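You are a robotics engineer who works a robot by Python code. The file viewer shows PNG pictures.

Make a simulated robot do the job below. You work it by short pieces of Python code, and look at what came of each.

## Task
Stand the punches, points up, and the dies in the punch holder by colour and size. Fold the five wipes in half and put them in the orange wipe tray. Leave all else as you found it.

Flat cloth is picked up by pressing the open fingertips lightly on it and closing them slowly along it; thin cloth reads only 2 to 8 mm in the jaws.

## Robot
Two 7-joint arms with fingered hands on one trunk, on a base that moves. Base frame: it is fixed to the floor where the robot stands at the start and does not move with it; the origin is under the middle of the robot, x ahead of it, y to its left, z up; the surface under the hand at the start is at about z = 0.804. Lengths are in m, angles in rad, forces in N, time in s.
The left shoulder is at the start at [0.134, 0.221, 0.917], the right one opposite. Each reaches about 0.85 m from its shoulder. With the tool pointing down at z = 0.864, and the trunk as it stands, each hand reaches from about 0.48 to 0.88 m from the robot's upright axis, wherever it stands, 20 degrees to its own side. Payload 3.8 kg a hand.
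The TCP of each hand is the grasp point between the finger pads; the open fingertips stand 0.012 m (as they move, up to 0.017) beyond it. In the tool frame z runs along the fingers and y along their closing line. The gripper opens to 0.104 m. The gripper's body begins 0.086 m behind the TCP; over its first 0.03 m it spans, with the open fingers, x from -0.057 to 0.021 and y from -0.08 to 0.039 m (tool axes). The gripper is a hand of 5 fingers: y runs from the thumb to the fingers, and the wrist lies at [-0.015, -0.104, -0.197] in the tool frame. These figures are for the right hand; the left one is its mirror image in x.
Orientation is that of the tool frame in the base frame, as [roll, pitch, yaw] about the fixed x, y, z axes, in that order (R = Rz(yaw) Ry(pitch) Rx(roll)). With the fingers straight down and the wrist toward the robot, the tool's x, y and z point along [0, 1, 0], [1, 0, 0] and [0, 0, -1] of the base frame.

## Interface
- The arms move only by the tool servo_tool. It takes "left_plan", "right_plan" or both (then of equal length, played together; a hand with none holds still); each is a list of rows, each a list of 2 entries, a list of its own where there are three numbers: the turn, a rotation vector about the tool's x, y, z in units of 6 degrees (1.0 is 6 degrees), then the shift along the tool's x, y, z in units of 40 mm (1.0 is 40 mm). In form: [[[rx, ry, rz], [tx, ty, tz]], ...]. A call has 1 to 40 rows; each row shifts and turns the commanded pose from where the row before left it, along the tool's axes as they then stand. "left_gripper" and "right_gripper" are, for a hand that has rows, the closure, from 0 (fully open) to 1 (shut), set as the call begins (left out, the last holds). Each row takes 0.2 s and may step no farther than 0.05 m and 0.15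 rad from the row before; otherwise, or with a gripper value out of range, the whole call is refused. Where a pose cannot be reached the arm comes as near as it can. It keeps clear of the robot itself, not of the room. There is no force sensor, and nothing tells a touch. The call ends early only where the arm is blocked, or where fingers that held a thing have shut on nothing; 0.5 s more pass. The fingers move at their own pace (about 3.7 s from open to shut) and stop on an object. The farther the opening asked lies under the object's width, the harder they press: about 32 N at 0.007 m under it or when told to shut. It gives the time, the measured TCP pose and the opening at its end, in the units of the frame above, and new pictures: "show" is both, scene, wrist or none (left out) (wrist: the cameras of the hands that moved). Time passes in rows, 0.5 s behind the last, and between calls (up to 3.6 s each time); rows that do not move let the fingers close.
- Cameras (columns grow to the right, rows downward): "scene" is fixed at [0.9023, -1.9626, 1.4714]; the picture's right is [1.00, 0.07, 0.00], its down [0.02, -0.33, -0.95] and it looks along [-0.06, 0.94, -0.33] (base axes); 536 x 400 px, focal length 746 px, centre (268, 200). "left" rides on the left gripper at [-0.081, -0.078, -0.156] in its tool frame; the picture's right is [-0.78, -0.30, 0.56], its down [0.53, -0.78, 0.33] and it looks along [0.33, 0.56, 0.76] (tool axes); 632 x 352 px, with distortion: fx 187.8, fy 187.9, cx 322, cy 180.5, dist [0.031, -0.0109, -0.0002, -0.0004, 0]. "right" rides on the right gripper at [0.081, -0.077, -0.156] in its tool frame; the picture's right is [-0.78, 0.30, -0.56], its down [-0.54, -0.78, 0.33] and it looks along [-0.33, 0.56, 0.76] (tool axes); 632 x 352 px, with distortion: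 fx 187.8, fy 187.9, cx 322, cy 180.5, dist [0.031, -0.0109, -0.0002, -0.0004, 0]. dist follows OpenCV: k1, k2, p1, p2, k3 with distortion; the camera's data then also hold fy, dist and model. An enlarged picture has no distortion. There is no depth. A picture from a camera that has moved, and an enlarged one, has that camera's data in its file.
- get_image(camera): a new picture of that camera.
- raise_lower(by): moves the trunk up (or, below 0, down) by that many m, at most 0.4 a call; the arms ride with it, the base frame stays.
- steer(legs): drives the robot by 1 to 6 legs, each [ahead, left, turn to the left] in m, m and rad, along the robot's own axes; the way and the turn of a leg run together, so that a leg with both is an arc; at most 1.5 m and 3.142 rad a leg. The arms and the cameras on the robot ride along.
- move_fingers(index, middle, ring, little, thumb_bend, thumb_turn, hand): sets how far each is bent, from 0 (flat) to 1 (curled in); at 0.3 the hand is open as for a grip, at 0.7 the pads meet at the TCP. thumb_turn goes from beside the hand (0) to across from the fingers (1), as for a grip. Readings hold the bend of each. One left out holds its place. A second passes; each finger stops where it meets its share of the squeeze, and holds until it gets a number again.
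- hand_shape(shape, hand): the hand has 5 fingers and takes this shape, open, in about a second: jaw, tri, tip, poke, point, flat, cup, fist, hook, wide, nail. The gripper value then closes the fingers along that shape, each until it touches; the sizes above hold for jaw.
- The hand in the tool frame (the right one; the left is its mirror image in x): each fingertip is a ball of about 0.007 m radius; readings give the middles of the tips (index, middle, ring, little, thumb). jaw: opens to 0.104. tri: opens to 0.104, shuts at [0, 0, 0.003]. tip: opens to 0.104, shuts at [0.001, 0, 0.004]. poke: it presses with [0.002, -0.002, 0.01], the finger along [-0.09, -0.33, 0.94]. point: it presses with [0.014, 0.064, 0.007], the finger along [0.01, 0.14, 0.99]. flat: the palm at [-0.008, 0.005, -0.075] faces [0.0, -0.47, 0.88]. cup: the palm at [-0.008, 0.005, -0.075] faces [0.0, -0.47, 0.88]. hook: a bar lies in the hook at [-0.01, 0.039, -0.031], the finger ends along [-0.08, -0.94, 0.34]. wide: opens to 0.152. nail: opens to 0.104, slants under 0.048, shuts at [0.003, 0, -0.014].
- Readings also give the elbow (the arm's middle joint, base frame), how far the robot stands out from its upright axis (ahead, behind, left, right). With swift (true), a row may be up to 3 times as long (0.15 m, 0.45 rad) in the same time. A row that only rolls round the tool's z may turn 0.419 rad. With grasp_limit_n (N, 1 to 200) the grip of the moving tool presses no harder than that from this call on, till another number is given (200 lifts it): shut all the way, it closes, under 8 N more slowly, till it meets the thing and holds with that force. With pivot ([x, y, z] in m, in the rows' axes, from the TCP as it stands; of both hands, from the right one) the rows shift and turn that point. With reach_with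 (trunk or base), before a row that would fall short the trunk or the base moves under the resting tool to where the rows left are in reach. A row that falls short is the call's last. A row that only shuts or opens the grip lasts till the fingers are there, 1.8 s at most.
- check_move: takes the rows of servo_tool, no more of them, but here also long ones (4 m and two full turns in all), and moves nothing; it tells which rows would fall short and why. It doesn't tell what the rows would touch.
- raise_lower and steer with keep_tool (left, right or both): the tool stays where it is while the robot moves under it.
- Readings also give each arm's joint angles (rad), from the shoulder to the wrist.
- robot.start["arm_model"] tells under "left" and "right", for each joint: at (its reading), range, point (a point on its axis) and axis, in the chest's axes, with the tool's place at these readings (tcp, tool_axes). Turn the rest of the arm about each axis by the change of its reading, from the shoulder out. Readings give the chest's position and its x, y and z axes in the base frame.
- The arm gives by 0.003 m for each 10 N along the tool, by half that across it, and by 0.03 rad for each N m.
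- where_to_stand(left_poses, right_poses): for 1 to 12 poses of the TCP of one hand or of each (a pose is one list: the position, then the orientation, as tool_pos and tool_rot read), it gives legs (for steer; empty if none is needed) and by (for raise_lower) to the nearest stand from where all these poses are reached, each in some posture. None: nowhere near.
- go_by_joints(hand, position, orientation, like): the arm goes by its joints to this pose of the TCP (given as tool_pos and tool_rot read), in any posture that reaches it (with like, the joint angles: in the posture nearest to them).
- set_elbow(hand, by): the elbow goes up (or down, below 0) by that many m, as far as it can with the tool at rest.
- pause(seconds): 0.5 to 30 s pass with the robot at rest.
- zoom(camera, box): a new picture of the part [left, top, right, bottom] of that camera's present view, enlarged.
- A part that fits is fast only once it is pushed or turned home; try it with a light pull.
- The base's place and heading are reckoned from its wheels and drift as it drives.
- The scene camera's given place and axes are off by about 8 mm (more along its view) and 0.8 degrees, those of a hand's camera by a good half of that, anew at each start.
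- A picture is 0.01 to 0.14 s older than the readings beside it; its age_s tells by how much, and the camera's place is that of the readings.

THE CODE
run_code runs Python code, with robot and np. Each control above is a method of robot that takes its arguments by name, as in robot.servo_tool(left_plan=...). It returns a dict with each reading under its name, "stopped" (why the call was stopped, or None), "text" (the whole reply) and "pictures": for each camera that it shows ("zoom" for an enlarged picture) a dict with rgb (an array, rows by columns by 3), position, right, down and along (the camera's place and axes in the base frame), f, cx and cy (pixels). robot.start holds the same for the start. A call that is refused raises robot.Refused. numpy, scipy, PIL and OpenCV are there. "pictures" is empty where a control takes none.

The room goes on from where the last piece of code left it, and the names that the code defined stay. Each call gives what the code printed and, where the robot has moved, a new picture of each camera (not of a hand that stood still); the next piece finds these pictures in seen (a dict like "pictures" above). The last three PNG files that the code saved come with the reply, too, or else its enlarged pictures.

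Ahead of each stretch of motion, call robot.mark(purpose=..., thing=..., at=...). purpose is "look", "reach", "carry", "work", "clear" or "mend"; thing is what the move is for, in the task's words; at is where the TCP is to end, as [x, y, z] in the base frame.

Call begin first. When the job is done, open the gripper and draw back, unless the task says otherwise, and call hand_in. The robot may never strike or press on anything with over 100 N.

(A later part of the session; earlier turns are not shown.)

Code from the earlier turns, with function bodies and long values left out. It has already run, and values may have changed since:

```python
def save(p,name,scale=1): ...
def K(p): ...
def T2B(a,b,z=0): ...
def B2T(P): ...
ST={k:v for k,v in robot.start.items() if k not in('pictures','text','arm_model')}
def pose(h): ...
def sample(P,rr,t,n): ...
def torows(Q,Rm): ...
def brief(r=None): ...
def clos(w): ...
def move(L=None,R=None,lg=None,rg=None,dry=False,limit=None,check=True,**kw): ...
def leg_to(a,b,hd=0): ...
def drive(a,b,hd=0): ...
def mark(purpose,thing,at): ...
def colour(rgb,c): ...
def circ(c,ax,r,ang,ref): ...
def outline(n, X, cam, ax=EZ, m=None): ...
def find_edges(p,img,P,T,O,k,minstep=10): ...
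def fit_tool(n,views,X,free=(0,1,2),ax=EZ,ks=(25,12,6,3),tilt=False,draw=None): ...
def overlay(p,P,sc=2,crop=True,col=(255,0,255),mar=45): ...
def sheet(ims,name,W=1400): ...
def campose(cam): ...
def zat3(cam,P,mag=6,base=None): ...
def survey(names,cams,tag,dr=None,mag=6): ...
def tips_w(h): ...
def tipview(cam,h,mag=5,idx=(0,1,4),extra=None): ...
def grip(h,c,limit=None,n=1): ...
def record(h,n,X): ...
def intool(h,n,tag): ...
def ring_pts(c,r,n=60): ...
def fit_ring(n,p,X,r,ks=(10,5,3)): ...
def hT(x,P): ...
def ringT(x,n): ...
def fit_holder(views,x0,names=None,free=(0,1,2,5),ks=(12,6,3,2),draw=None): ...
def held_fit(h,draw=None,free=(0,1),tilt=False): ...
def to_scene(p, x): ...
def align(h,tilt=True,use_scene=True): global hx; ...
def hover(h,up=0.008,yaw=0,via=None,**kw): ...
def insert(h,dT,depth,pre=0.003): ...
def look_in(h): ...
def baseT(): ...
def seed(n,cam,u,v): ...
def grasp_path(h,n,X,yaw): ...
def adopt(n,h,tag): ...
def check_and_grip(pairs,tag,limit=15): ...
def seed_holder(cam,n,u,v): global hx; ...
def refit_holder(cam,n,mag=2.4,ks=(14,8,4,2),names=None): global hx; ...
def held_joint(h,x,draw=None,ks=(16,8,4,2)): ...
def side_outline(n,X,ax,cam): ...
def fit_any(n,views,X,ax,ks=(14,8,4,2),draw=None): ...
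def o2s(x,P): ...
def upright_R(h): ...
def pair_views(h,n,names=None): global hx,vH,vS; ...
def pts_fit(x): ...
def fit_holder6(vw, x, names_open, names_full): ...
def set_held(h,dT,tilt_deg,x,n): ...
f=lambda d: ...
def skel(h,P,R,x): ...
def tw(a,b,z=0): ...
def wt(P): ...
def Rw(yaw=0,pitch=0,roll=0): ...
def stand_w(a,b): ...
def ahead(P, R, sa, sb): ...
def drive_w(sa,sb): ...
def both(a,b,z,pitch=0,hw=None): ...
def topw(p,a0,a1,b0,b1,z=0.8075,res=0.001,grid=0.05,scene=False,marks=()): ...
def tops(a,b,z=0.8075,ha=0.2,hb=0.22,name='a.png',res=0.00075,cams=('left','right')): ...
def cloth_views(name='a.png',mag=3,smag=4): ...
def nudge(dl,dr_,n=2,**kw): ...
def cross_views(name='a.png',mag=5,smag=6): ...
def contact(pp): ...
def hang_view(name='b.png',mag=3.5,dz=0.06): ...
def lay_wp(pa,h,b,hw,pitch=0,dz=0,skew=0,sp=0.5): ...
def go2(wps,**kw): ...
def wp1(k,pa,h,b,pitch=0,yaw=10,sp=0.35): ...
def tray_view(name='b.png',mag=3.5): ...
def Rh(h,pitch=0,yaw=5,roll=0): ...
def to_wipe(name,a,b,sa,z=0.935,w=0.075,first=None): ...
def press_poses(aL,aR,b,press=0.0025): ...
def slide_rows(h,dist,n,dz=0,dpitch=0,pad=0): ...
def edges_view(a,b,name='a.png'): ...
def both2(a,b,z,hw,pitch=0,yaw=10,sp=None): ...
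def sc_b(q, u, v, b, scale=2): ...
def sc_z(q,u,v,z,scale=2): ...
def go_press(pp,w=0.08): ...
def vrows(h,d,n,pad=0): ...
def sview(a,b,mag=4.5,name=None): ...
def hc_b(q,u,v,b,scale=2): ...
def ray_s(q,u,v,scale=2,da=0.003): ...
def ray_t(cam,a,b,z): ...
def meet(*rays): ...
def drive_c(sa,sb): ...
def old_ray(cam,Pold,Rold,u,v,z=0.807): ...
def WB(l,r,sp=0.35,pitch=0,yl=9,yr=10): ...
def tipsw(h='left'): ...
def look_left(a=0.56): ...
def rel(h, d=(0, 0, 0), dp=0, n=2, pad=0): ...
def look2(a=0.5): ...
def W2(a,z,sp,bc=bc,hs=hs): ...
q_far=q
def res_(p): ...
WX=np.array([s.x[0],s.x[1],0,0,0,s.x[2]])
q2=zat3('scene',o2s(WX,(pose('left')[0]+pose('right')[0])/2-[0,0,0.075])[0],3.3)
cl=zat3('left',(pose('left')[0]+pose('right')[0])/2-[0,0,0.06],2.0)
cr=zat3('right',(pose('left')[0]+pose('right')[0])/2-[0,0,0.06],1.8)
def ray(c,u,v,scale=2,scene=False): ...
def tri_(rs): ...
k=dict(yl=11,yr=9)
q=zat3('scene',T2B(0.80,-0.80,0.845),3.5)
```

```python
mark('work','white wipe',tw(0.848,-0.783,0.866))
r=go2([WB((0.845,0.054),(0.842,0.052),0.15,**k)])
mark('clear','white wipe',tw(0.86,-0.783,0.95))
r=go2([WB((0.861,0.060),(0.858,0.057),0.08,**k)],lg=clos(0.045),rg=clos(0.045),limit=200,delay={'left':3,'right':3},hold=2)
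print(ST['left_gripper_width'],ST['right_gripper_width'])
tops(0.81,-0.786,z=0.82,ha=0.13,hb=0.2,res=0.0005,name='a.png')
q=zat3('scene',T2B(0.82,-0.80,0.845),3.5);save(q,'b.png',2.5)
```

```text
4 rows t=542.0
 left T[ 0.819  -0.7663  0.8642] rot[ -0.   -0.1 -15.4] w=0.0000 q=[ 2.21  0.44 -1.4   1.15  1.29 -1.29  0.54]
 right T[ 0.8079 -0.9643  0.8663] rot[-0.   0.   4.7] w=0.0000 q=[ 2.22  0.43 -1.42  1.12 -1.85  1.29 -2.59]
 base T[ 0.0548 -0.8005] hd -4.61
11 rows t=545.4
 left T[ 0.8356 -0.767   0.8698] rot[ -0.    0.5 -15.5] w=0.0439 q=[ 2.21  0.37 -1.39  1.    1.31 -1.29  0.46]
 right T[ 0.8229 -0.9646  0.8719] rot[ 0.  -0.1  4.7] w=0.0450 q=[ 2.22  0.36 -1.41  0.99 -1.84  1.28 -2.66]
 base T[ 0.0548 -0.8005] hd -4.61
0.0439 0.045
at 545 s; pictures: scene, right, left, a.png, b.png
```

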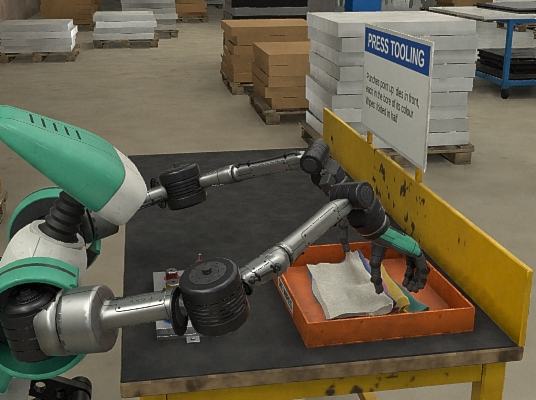

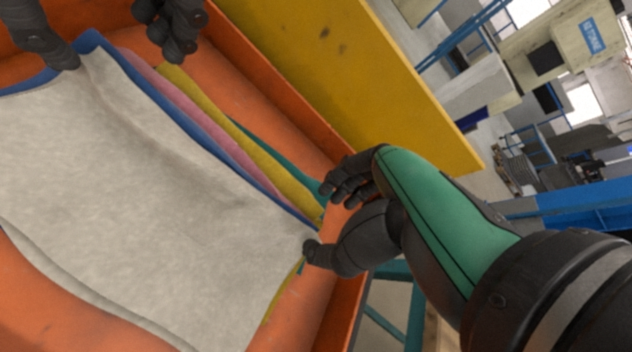

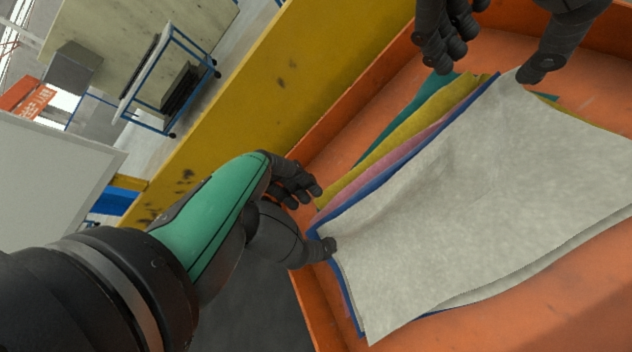

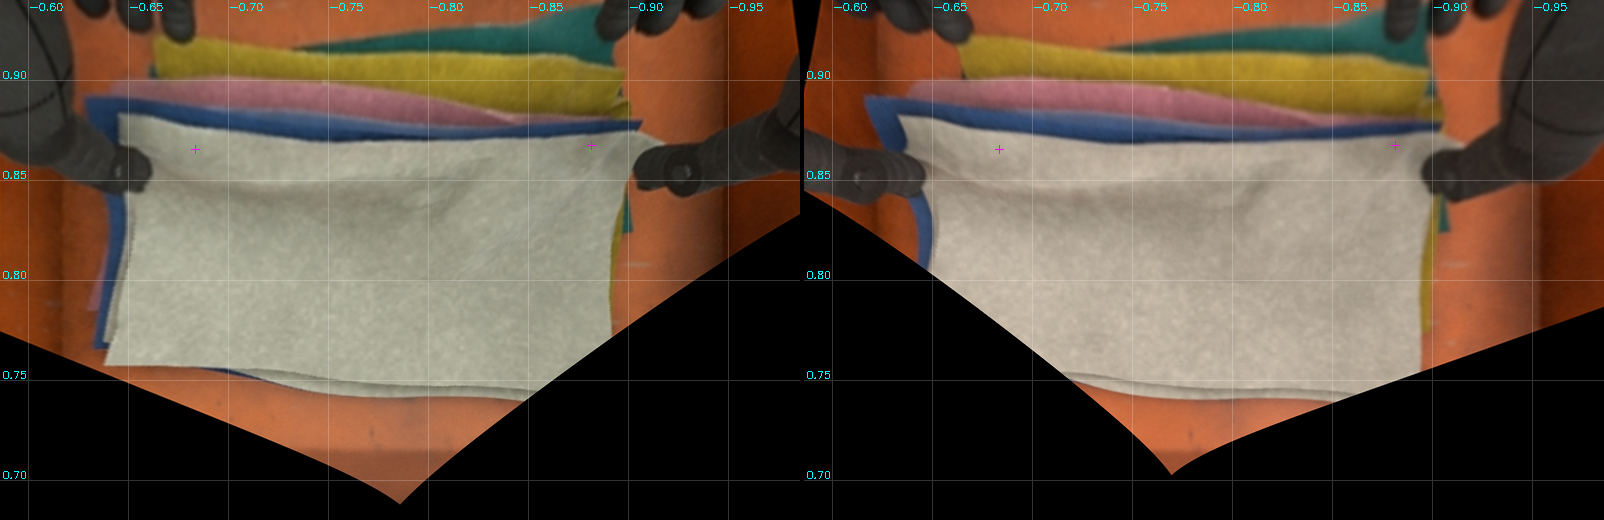

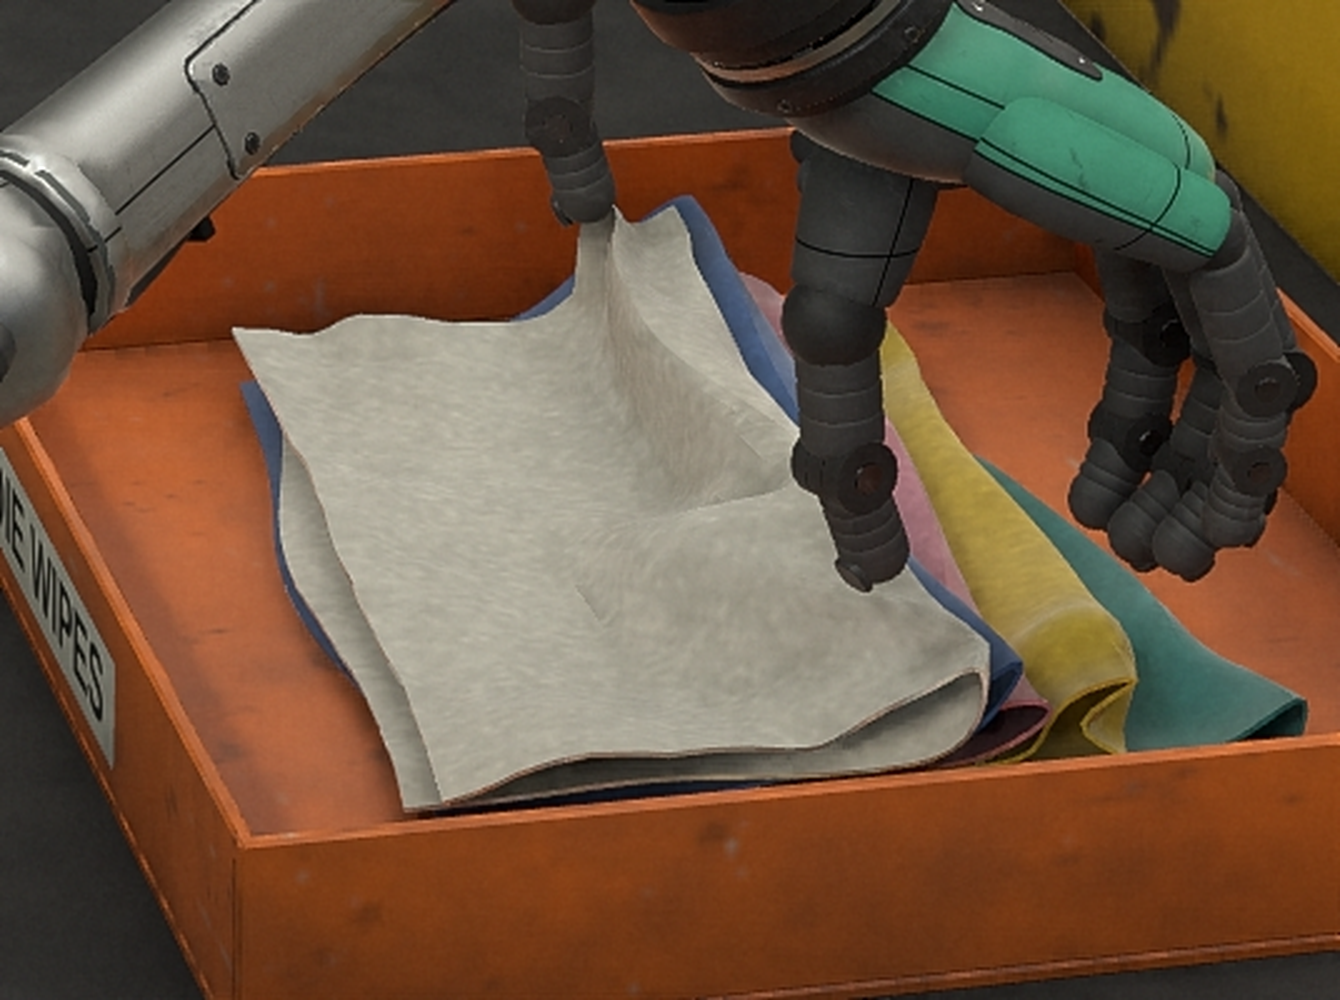

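```python
P,R=pose('left');T=P+R@np.array(ST['left_fingertips'][4]);print(wt(T),ST['left_bend'])
save(zat3('right',T-[0,0,0.01],5),'a.png',2);save(zat3('left',T-[0,0,0.01],5),'b.png',2);save(zat3('scene',o2s(WX,T-[0,0,0.01])[0],8),'c.png',2)
```

```text
[ 0.8351 -0.6779  0.8667] [0.52, 0.53, 0.53, 0.53, 0.53, 1.0]
at 545 s; pictures: a.png, b.png, c.png
```

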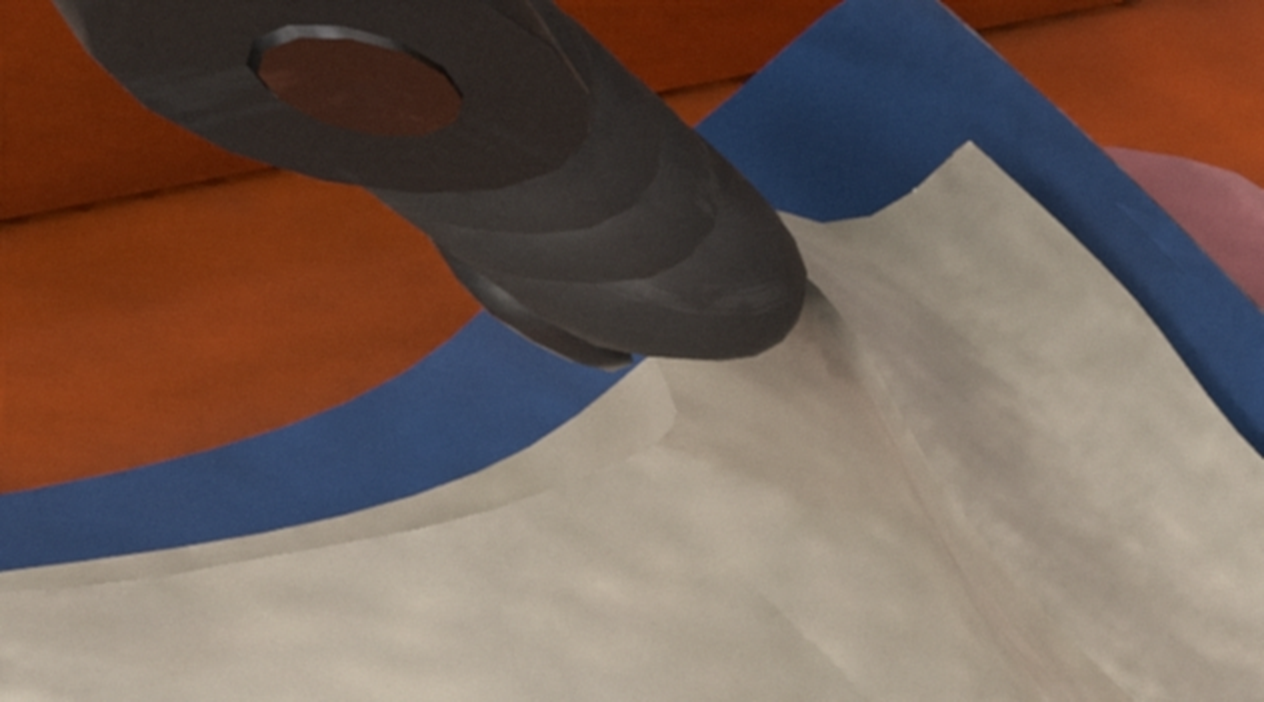

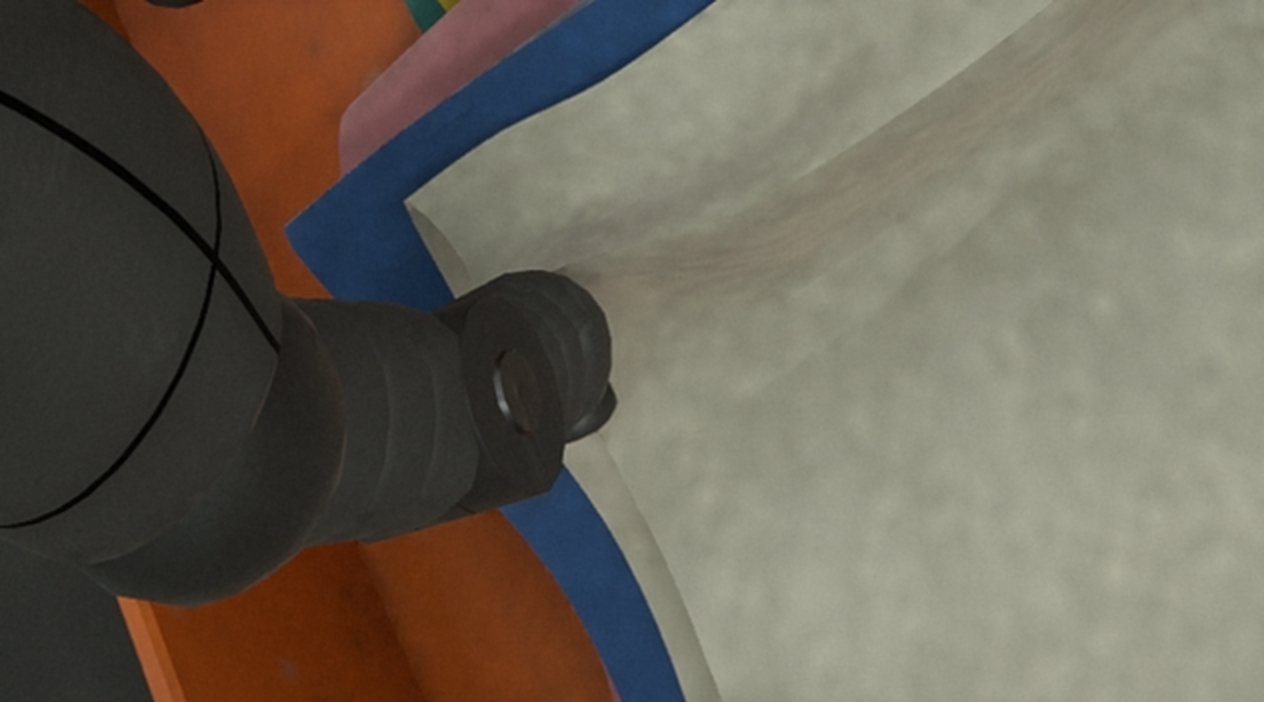

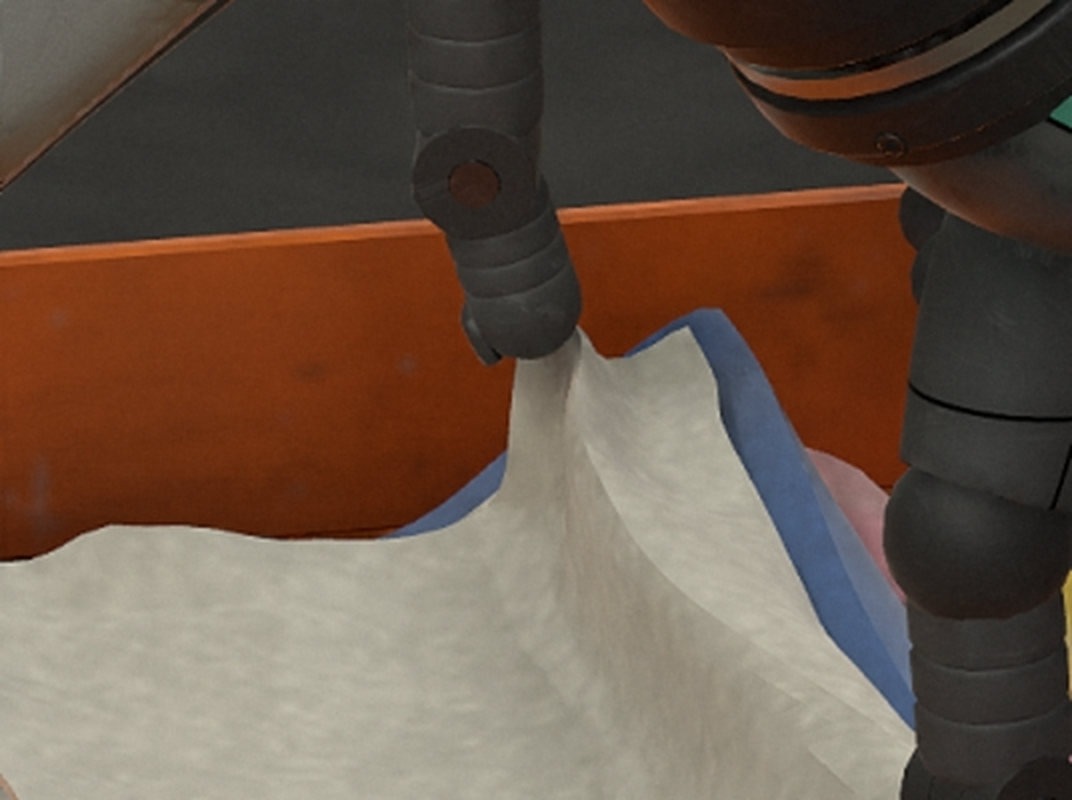

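```python
mark('clear','white wipe',tw(0.66,-0.783,1.03))
r=go2([WB((0.863,0.082),(0.858,0.080),0.2,**k),WB((0.845,0.135),(0.842,0.132),0.45,**k)],blend=0.01)
q=zat3('scene',T2B(0.82,-0.80,0.845),3.5);save(q,'c.png',2.5)
if r is not None and not r.get('stopped'):
    r=go2([WB((0.77,0.20,-0.665),(0.765,0.196,-0.905),0.7,**k),WB((0.66,0.225,-0.645),(0.655,0.22,-0.925),0.7,**k)],blend=0.03,lg=0.0,rg=0.0,hold=2)
tops(0.83,-0.786,z=0.825,ha=0.18,hb=0.2,res=0.0005,name='a.png')
q=zat3('scene',T2B(0.83,-0.79,0.835),3.0);save(q,'b.png',2.8)
```

```text
7 rows t=547.3
 left T[ 0.8195 -0.7663  0.9448] rot[ -0.   -0.4 -14.9] w=0.0439 q=[ 2.34  0.34 -1.37  0.95  1.35 -1.4   0.44]
 right T[ 0.8079 -0.9639  0.9468] rot[ 0.  -0.1  4.7] w=0.0450 q=[ 2.35  0.32 -1.37  0.9  -1.79  1.4  -2.71]
 base T[ 0.0548 -0.8005] hd -4.61
12 rows t=549.9
 left T[ 0.6385 -0.7128  1.036 ] rot[  0.3   0.1 -15.3] w=0.0972 q=[ 2.52  0.72 -1.22  1.63  1.54 -1.74  0.73]
 right T[ 0.6184 -0.9931  1.0352] rot[0.1 0.2 4.7] w=0.0972 q=[ 2.52  0.74 -1.24  1.62 -1.6   1.74 -2.41]
 base T[ 0.0548 -0.8005] hd -4.61
at 552 s; pictures: scene, right, left, c.png, a.png, b.png
```

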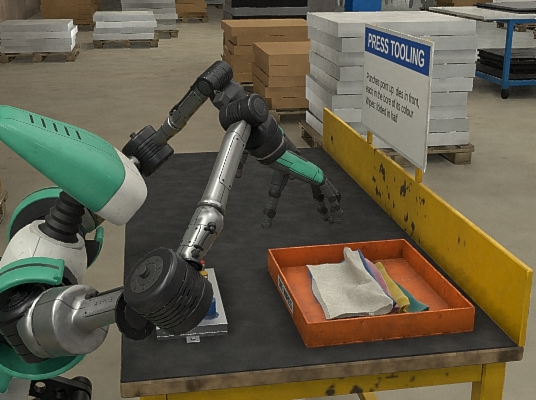

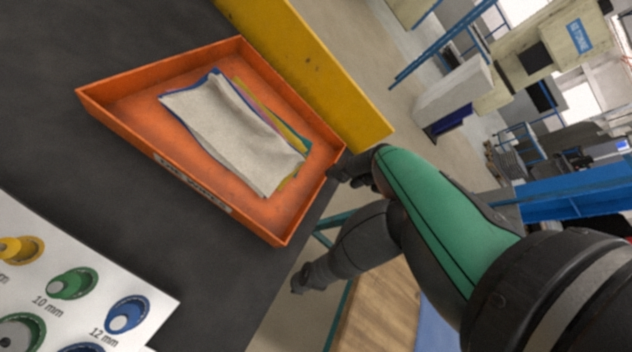

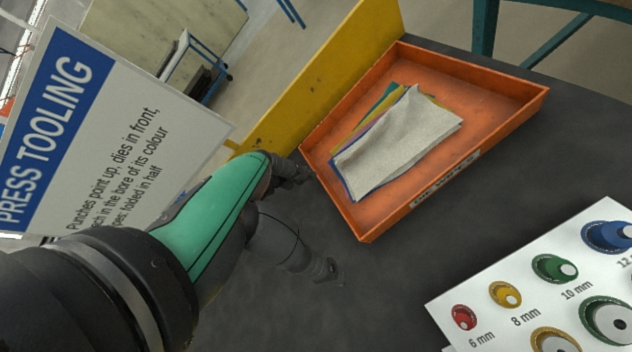

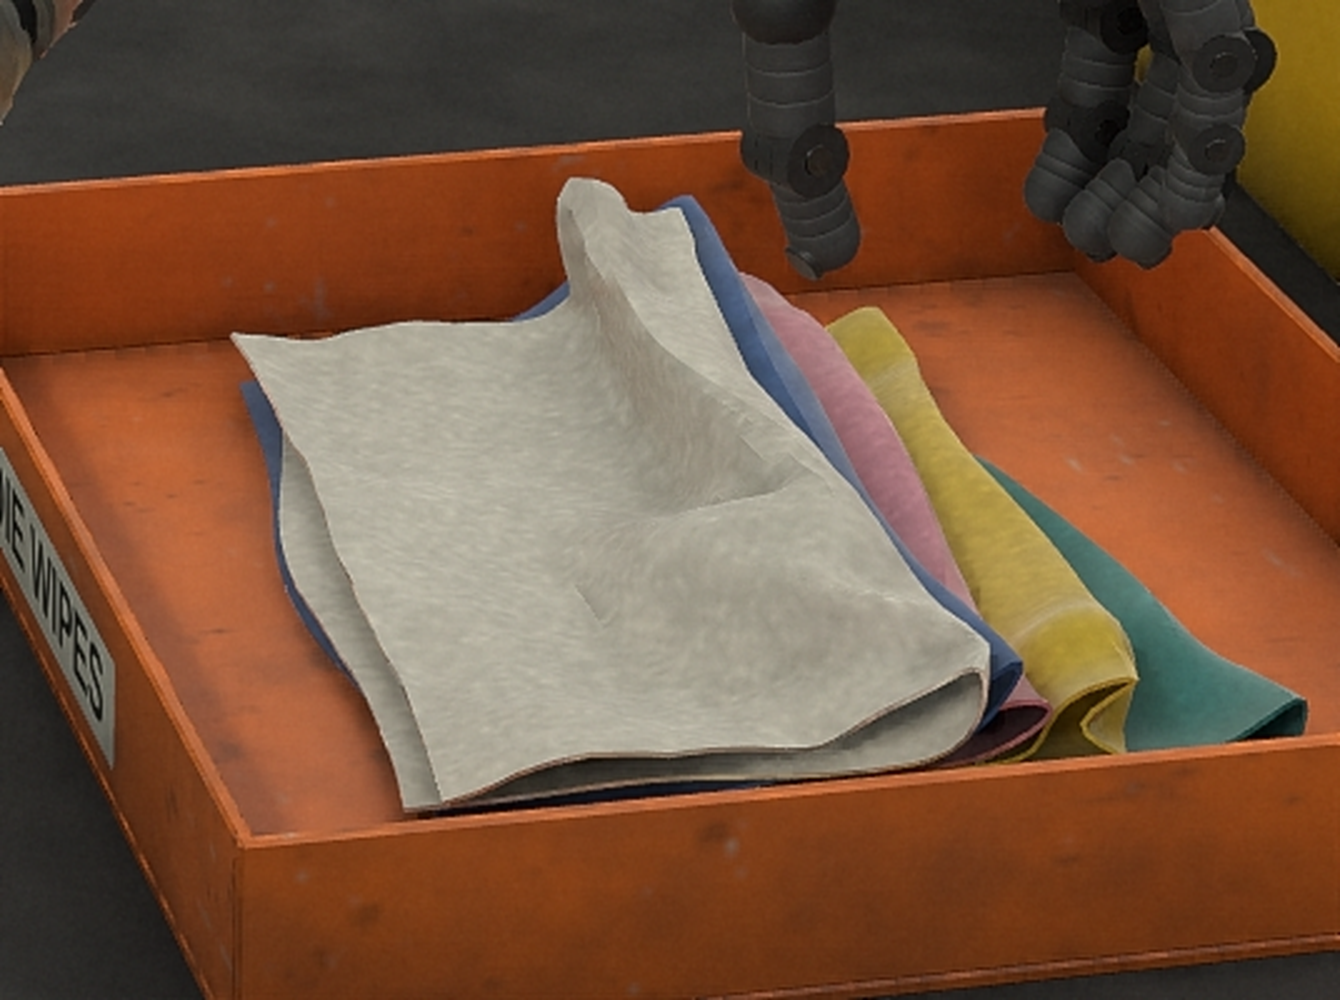

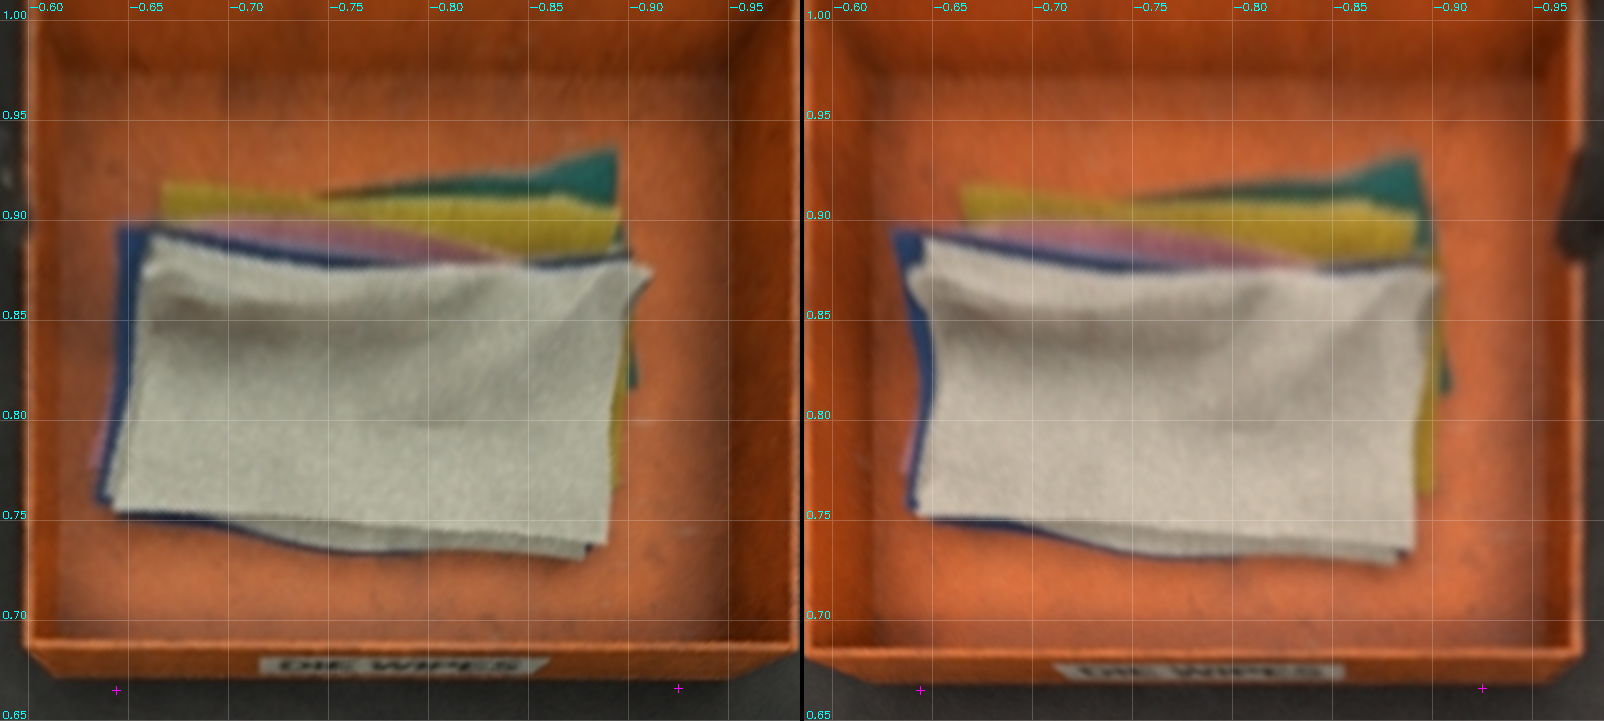

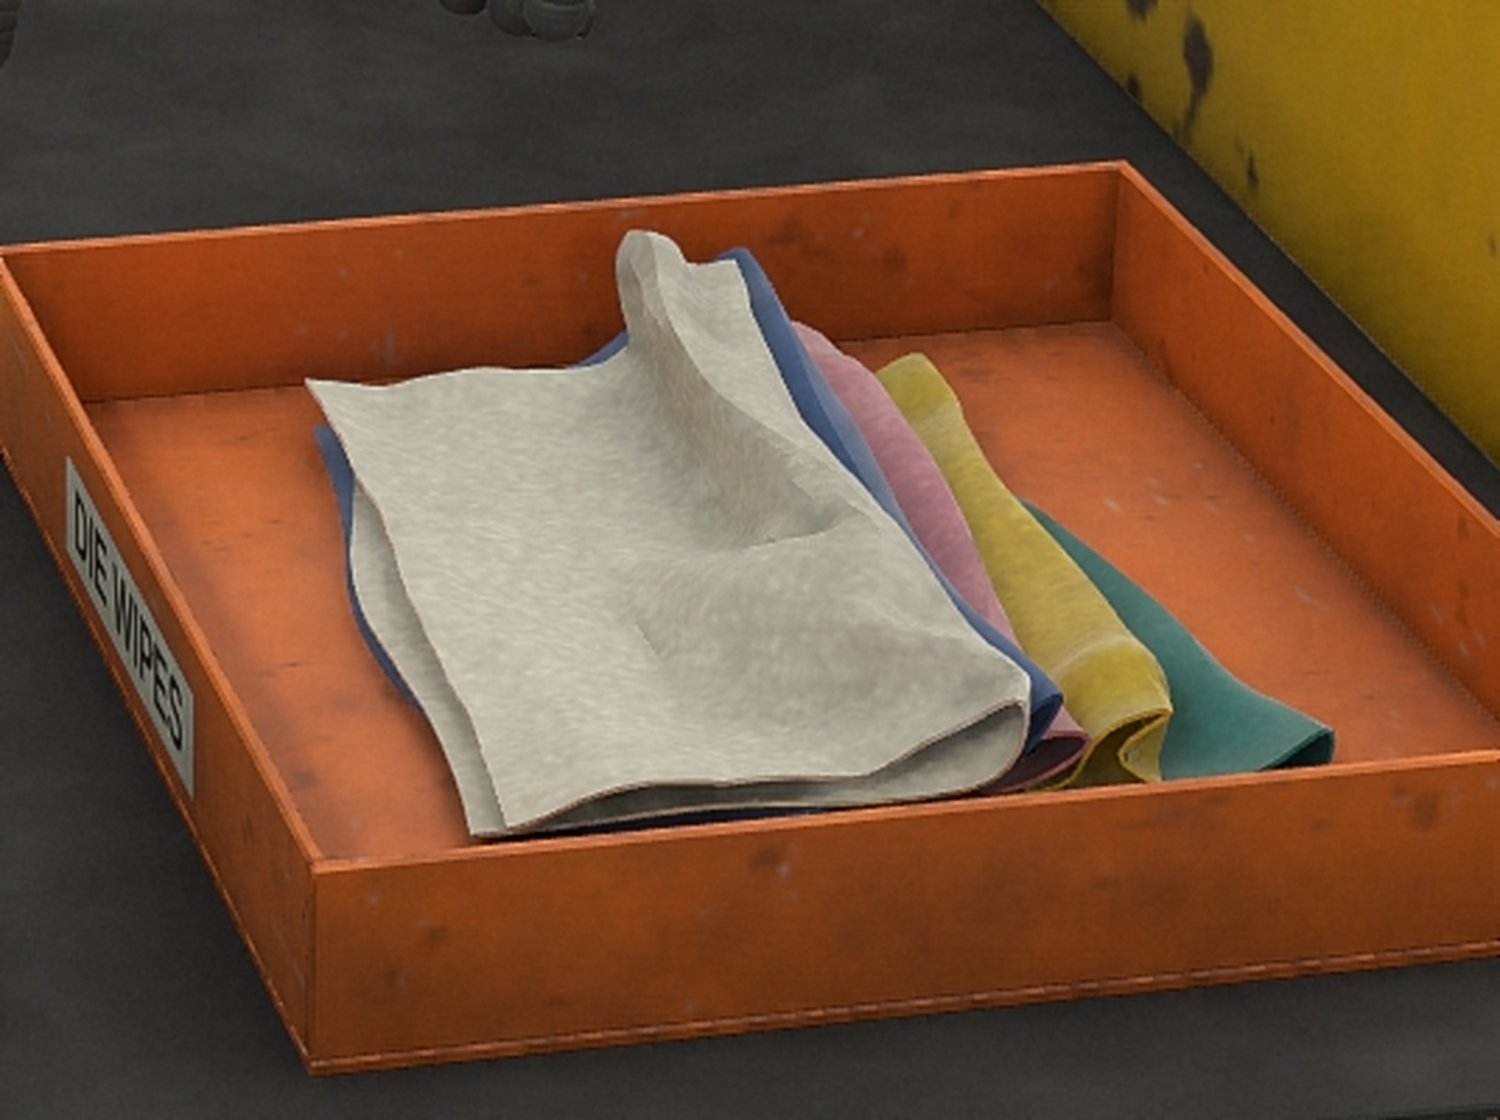

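```python
Hc=tw(0.50,-0.76,0.84)
save(zat3('left',Hc,2.6),'a.png',2);save(zat3('right',Hc,2.6),'b.png',2)
save(zat3('scene',T2B(0.50,-0.77,0.84),4),'c.png',2)
print(ST['left_gripper_width'],ST['right_gripper_width'],wt(np.array(ST['left_elbow'])) if 'left_elbow' in ST else [k_ for k_ in ST])
```

```text
0.0972 0.0972 [ 0.4293 -0.3858  1.0348]
at 557 s; pictures: a.png, b.png, c.png
```

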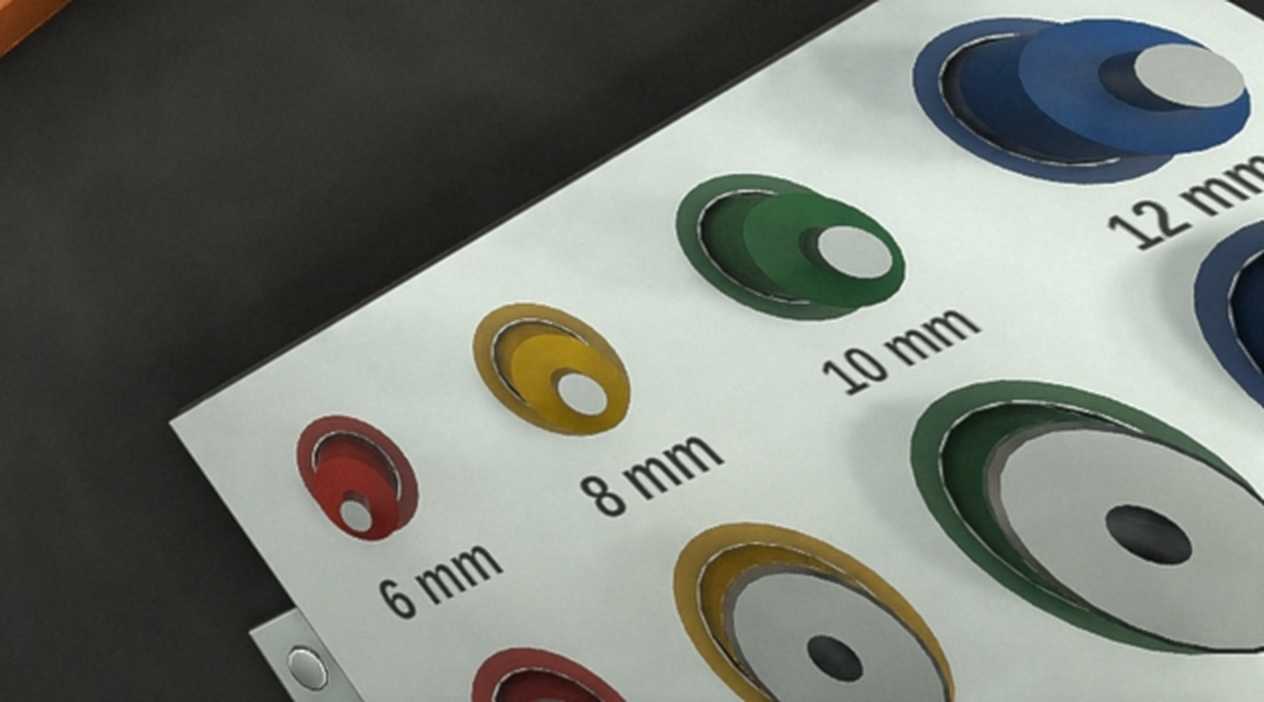

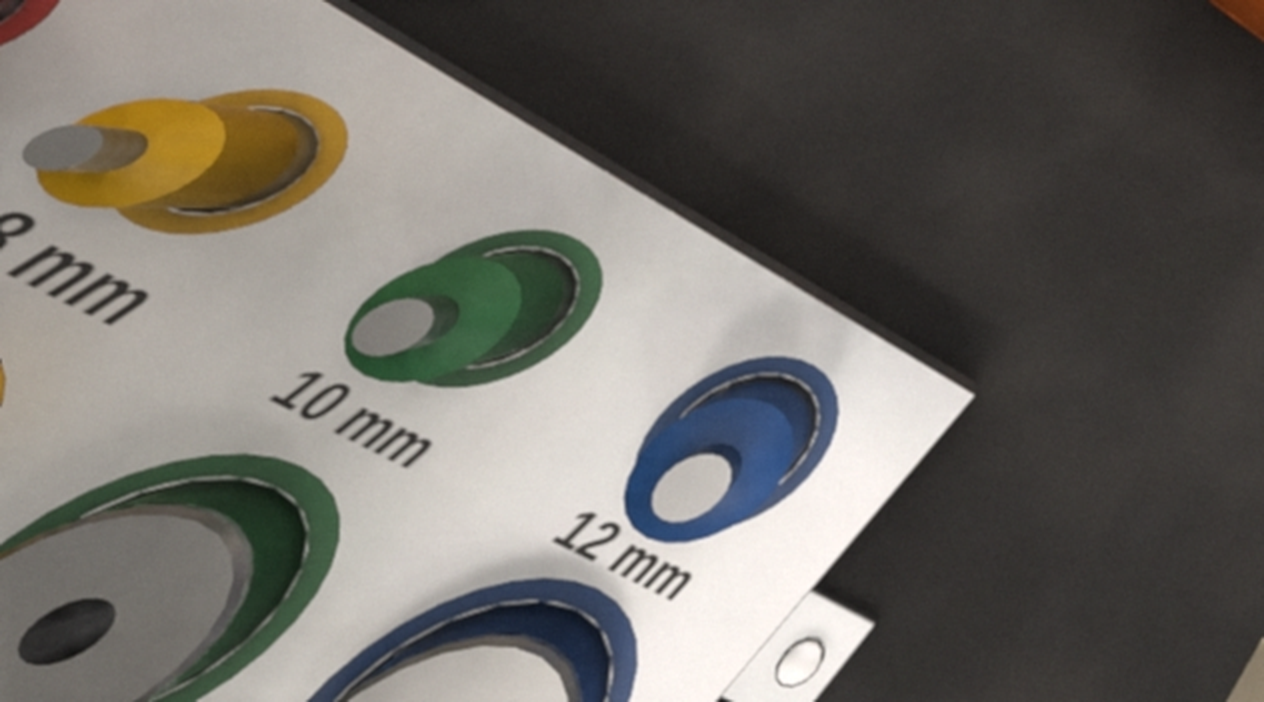

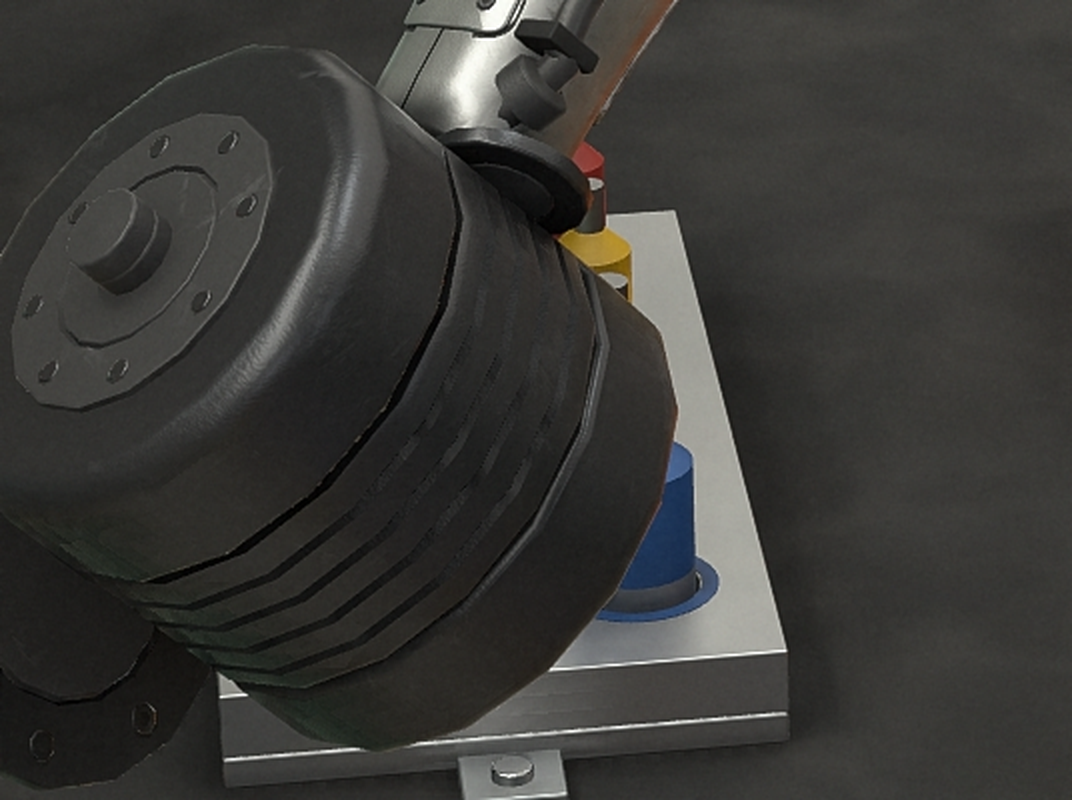

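Request:
hand_in()

```text
Handed in.
```

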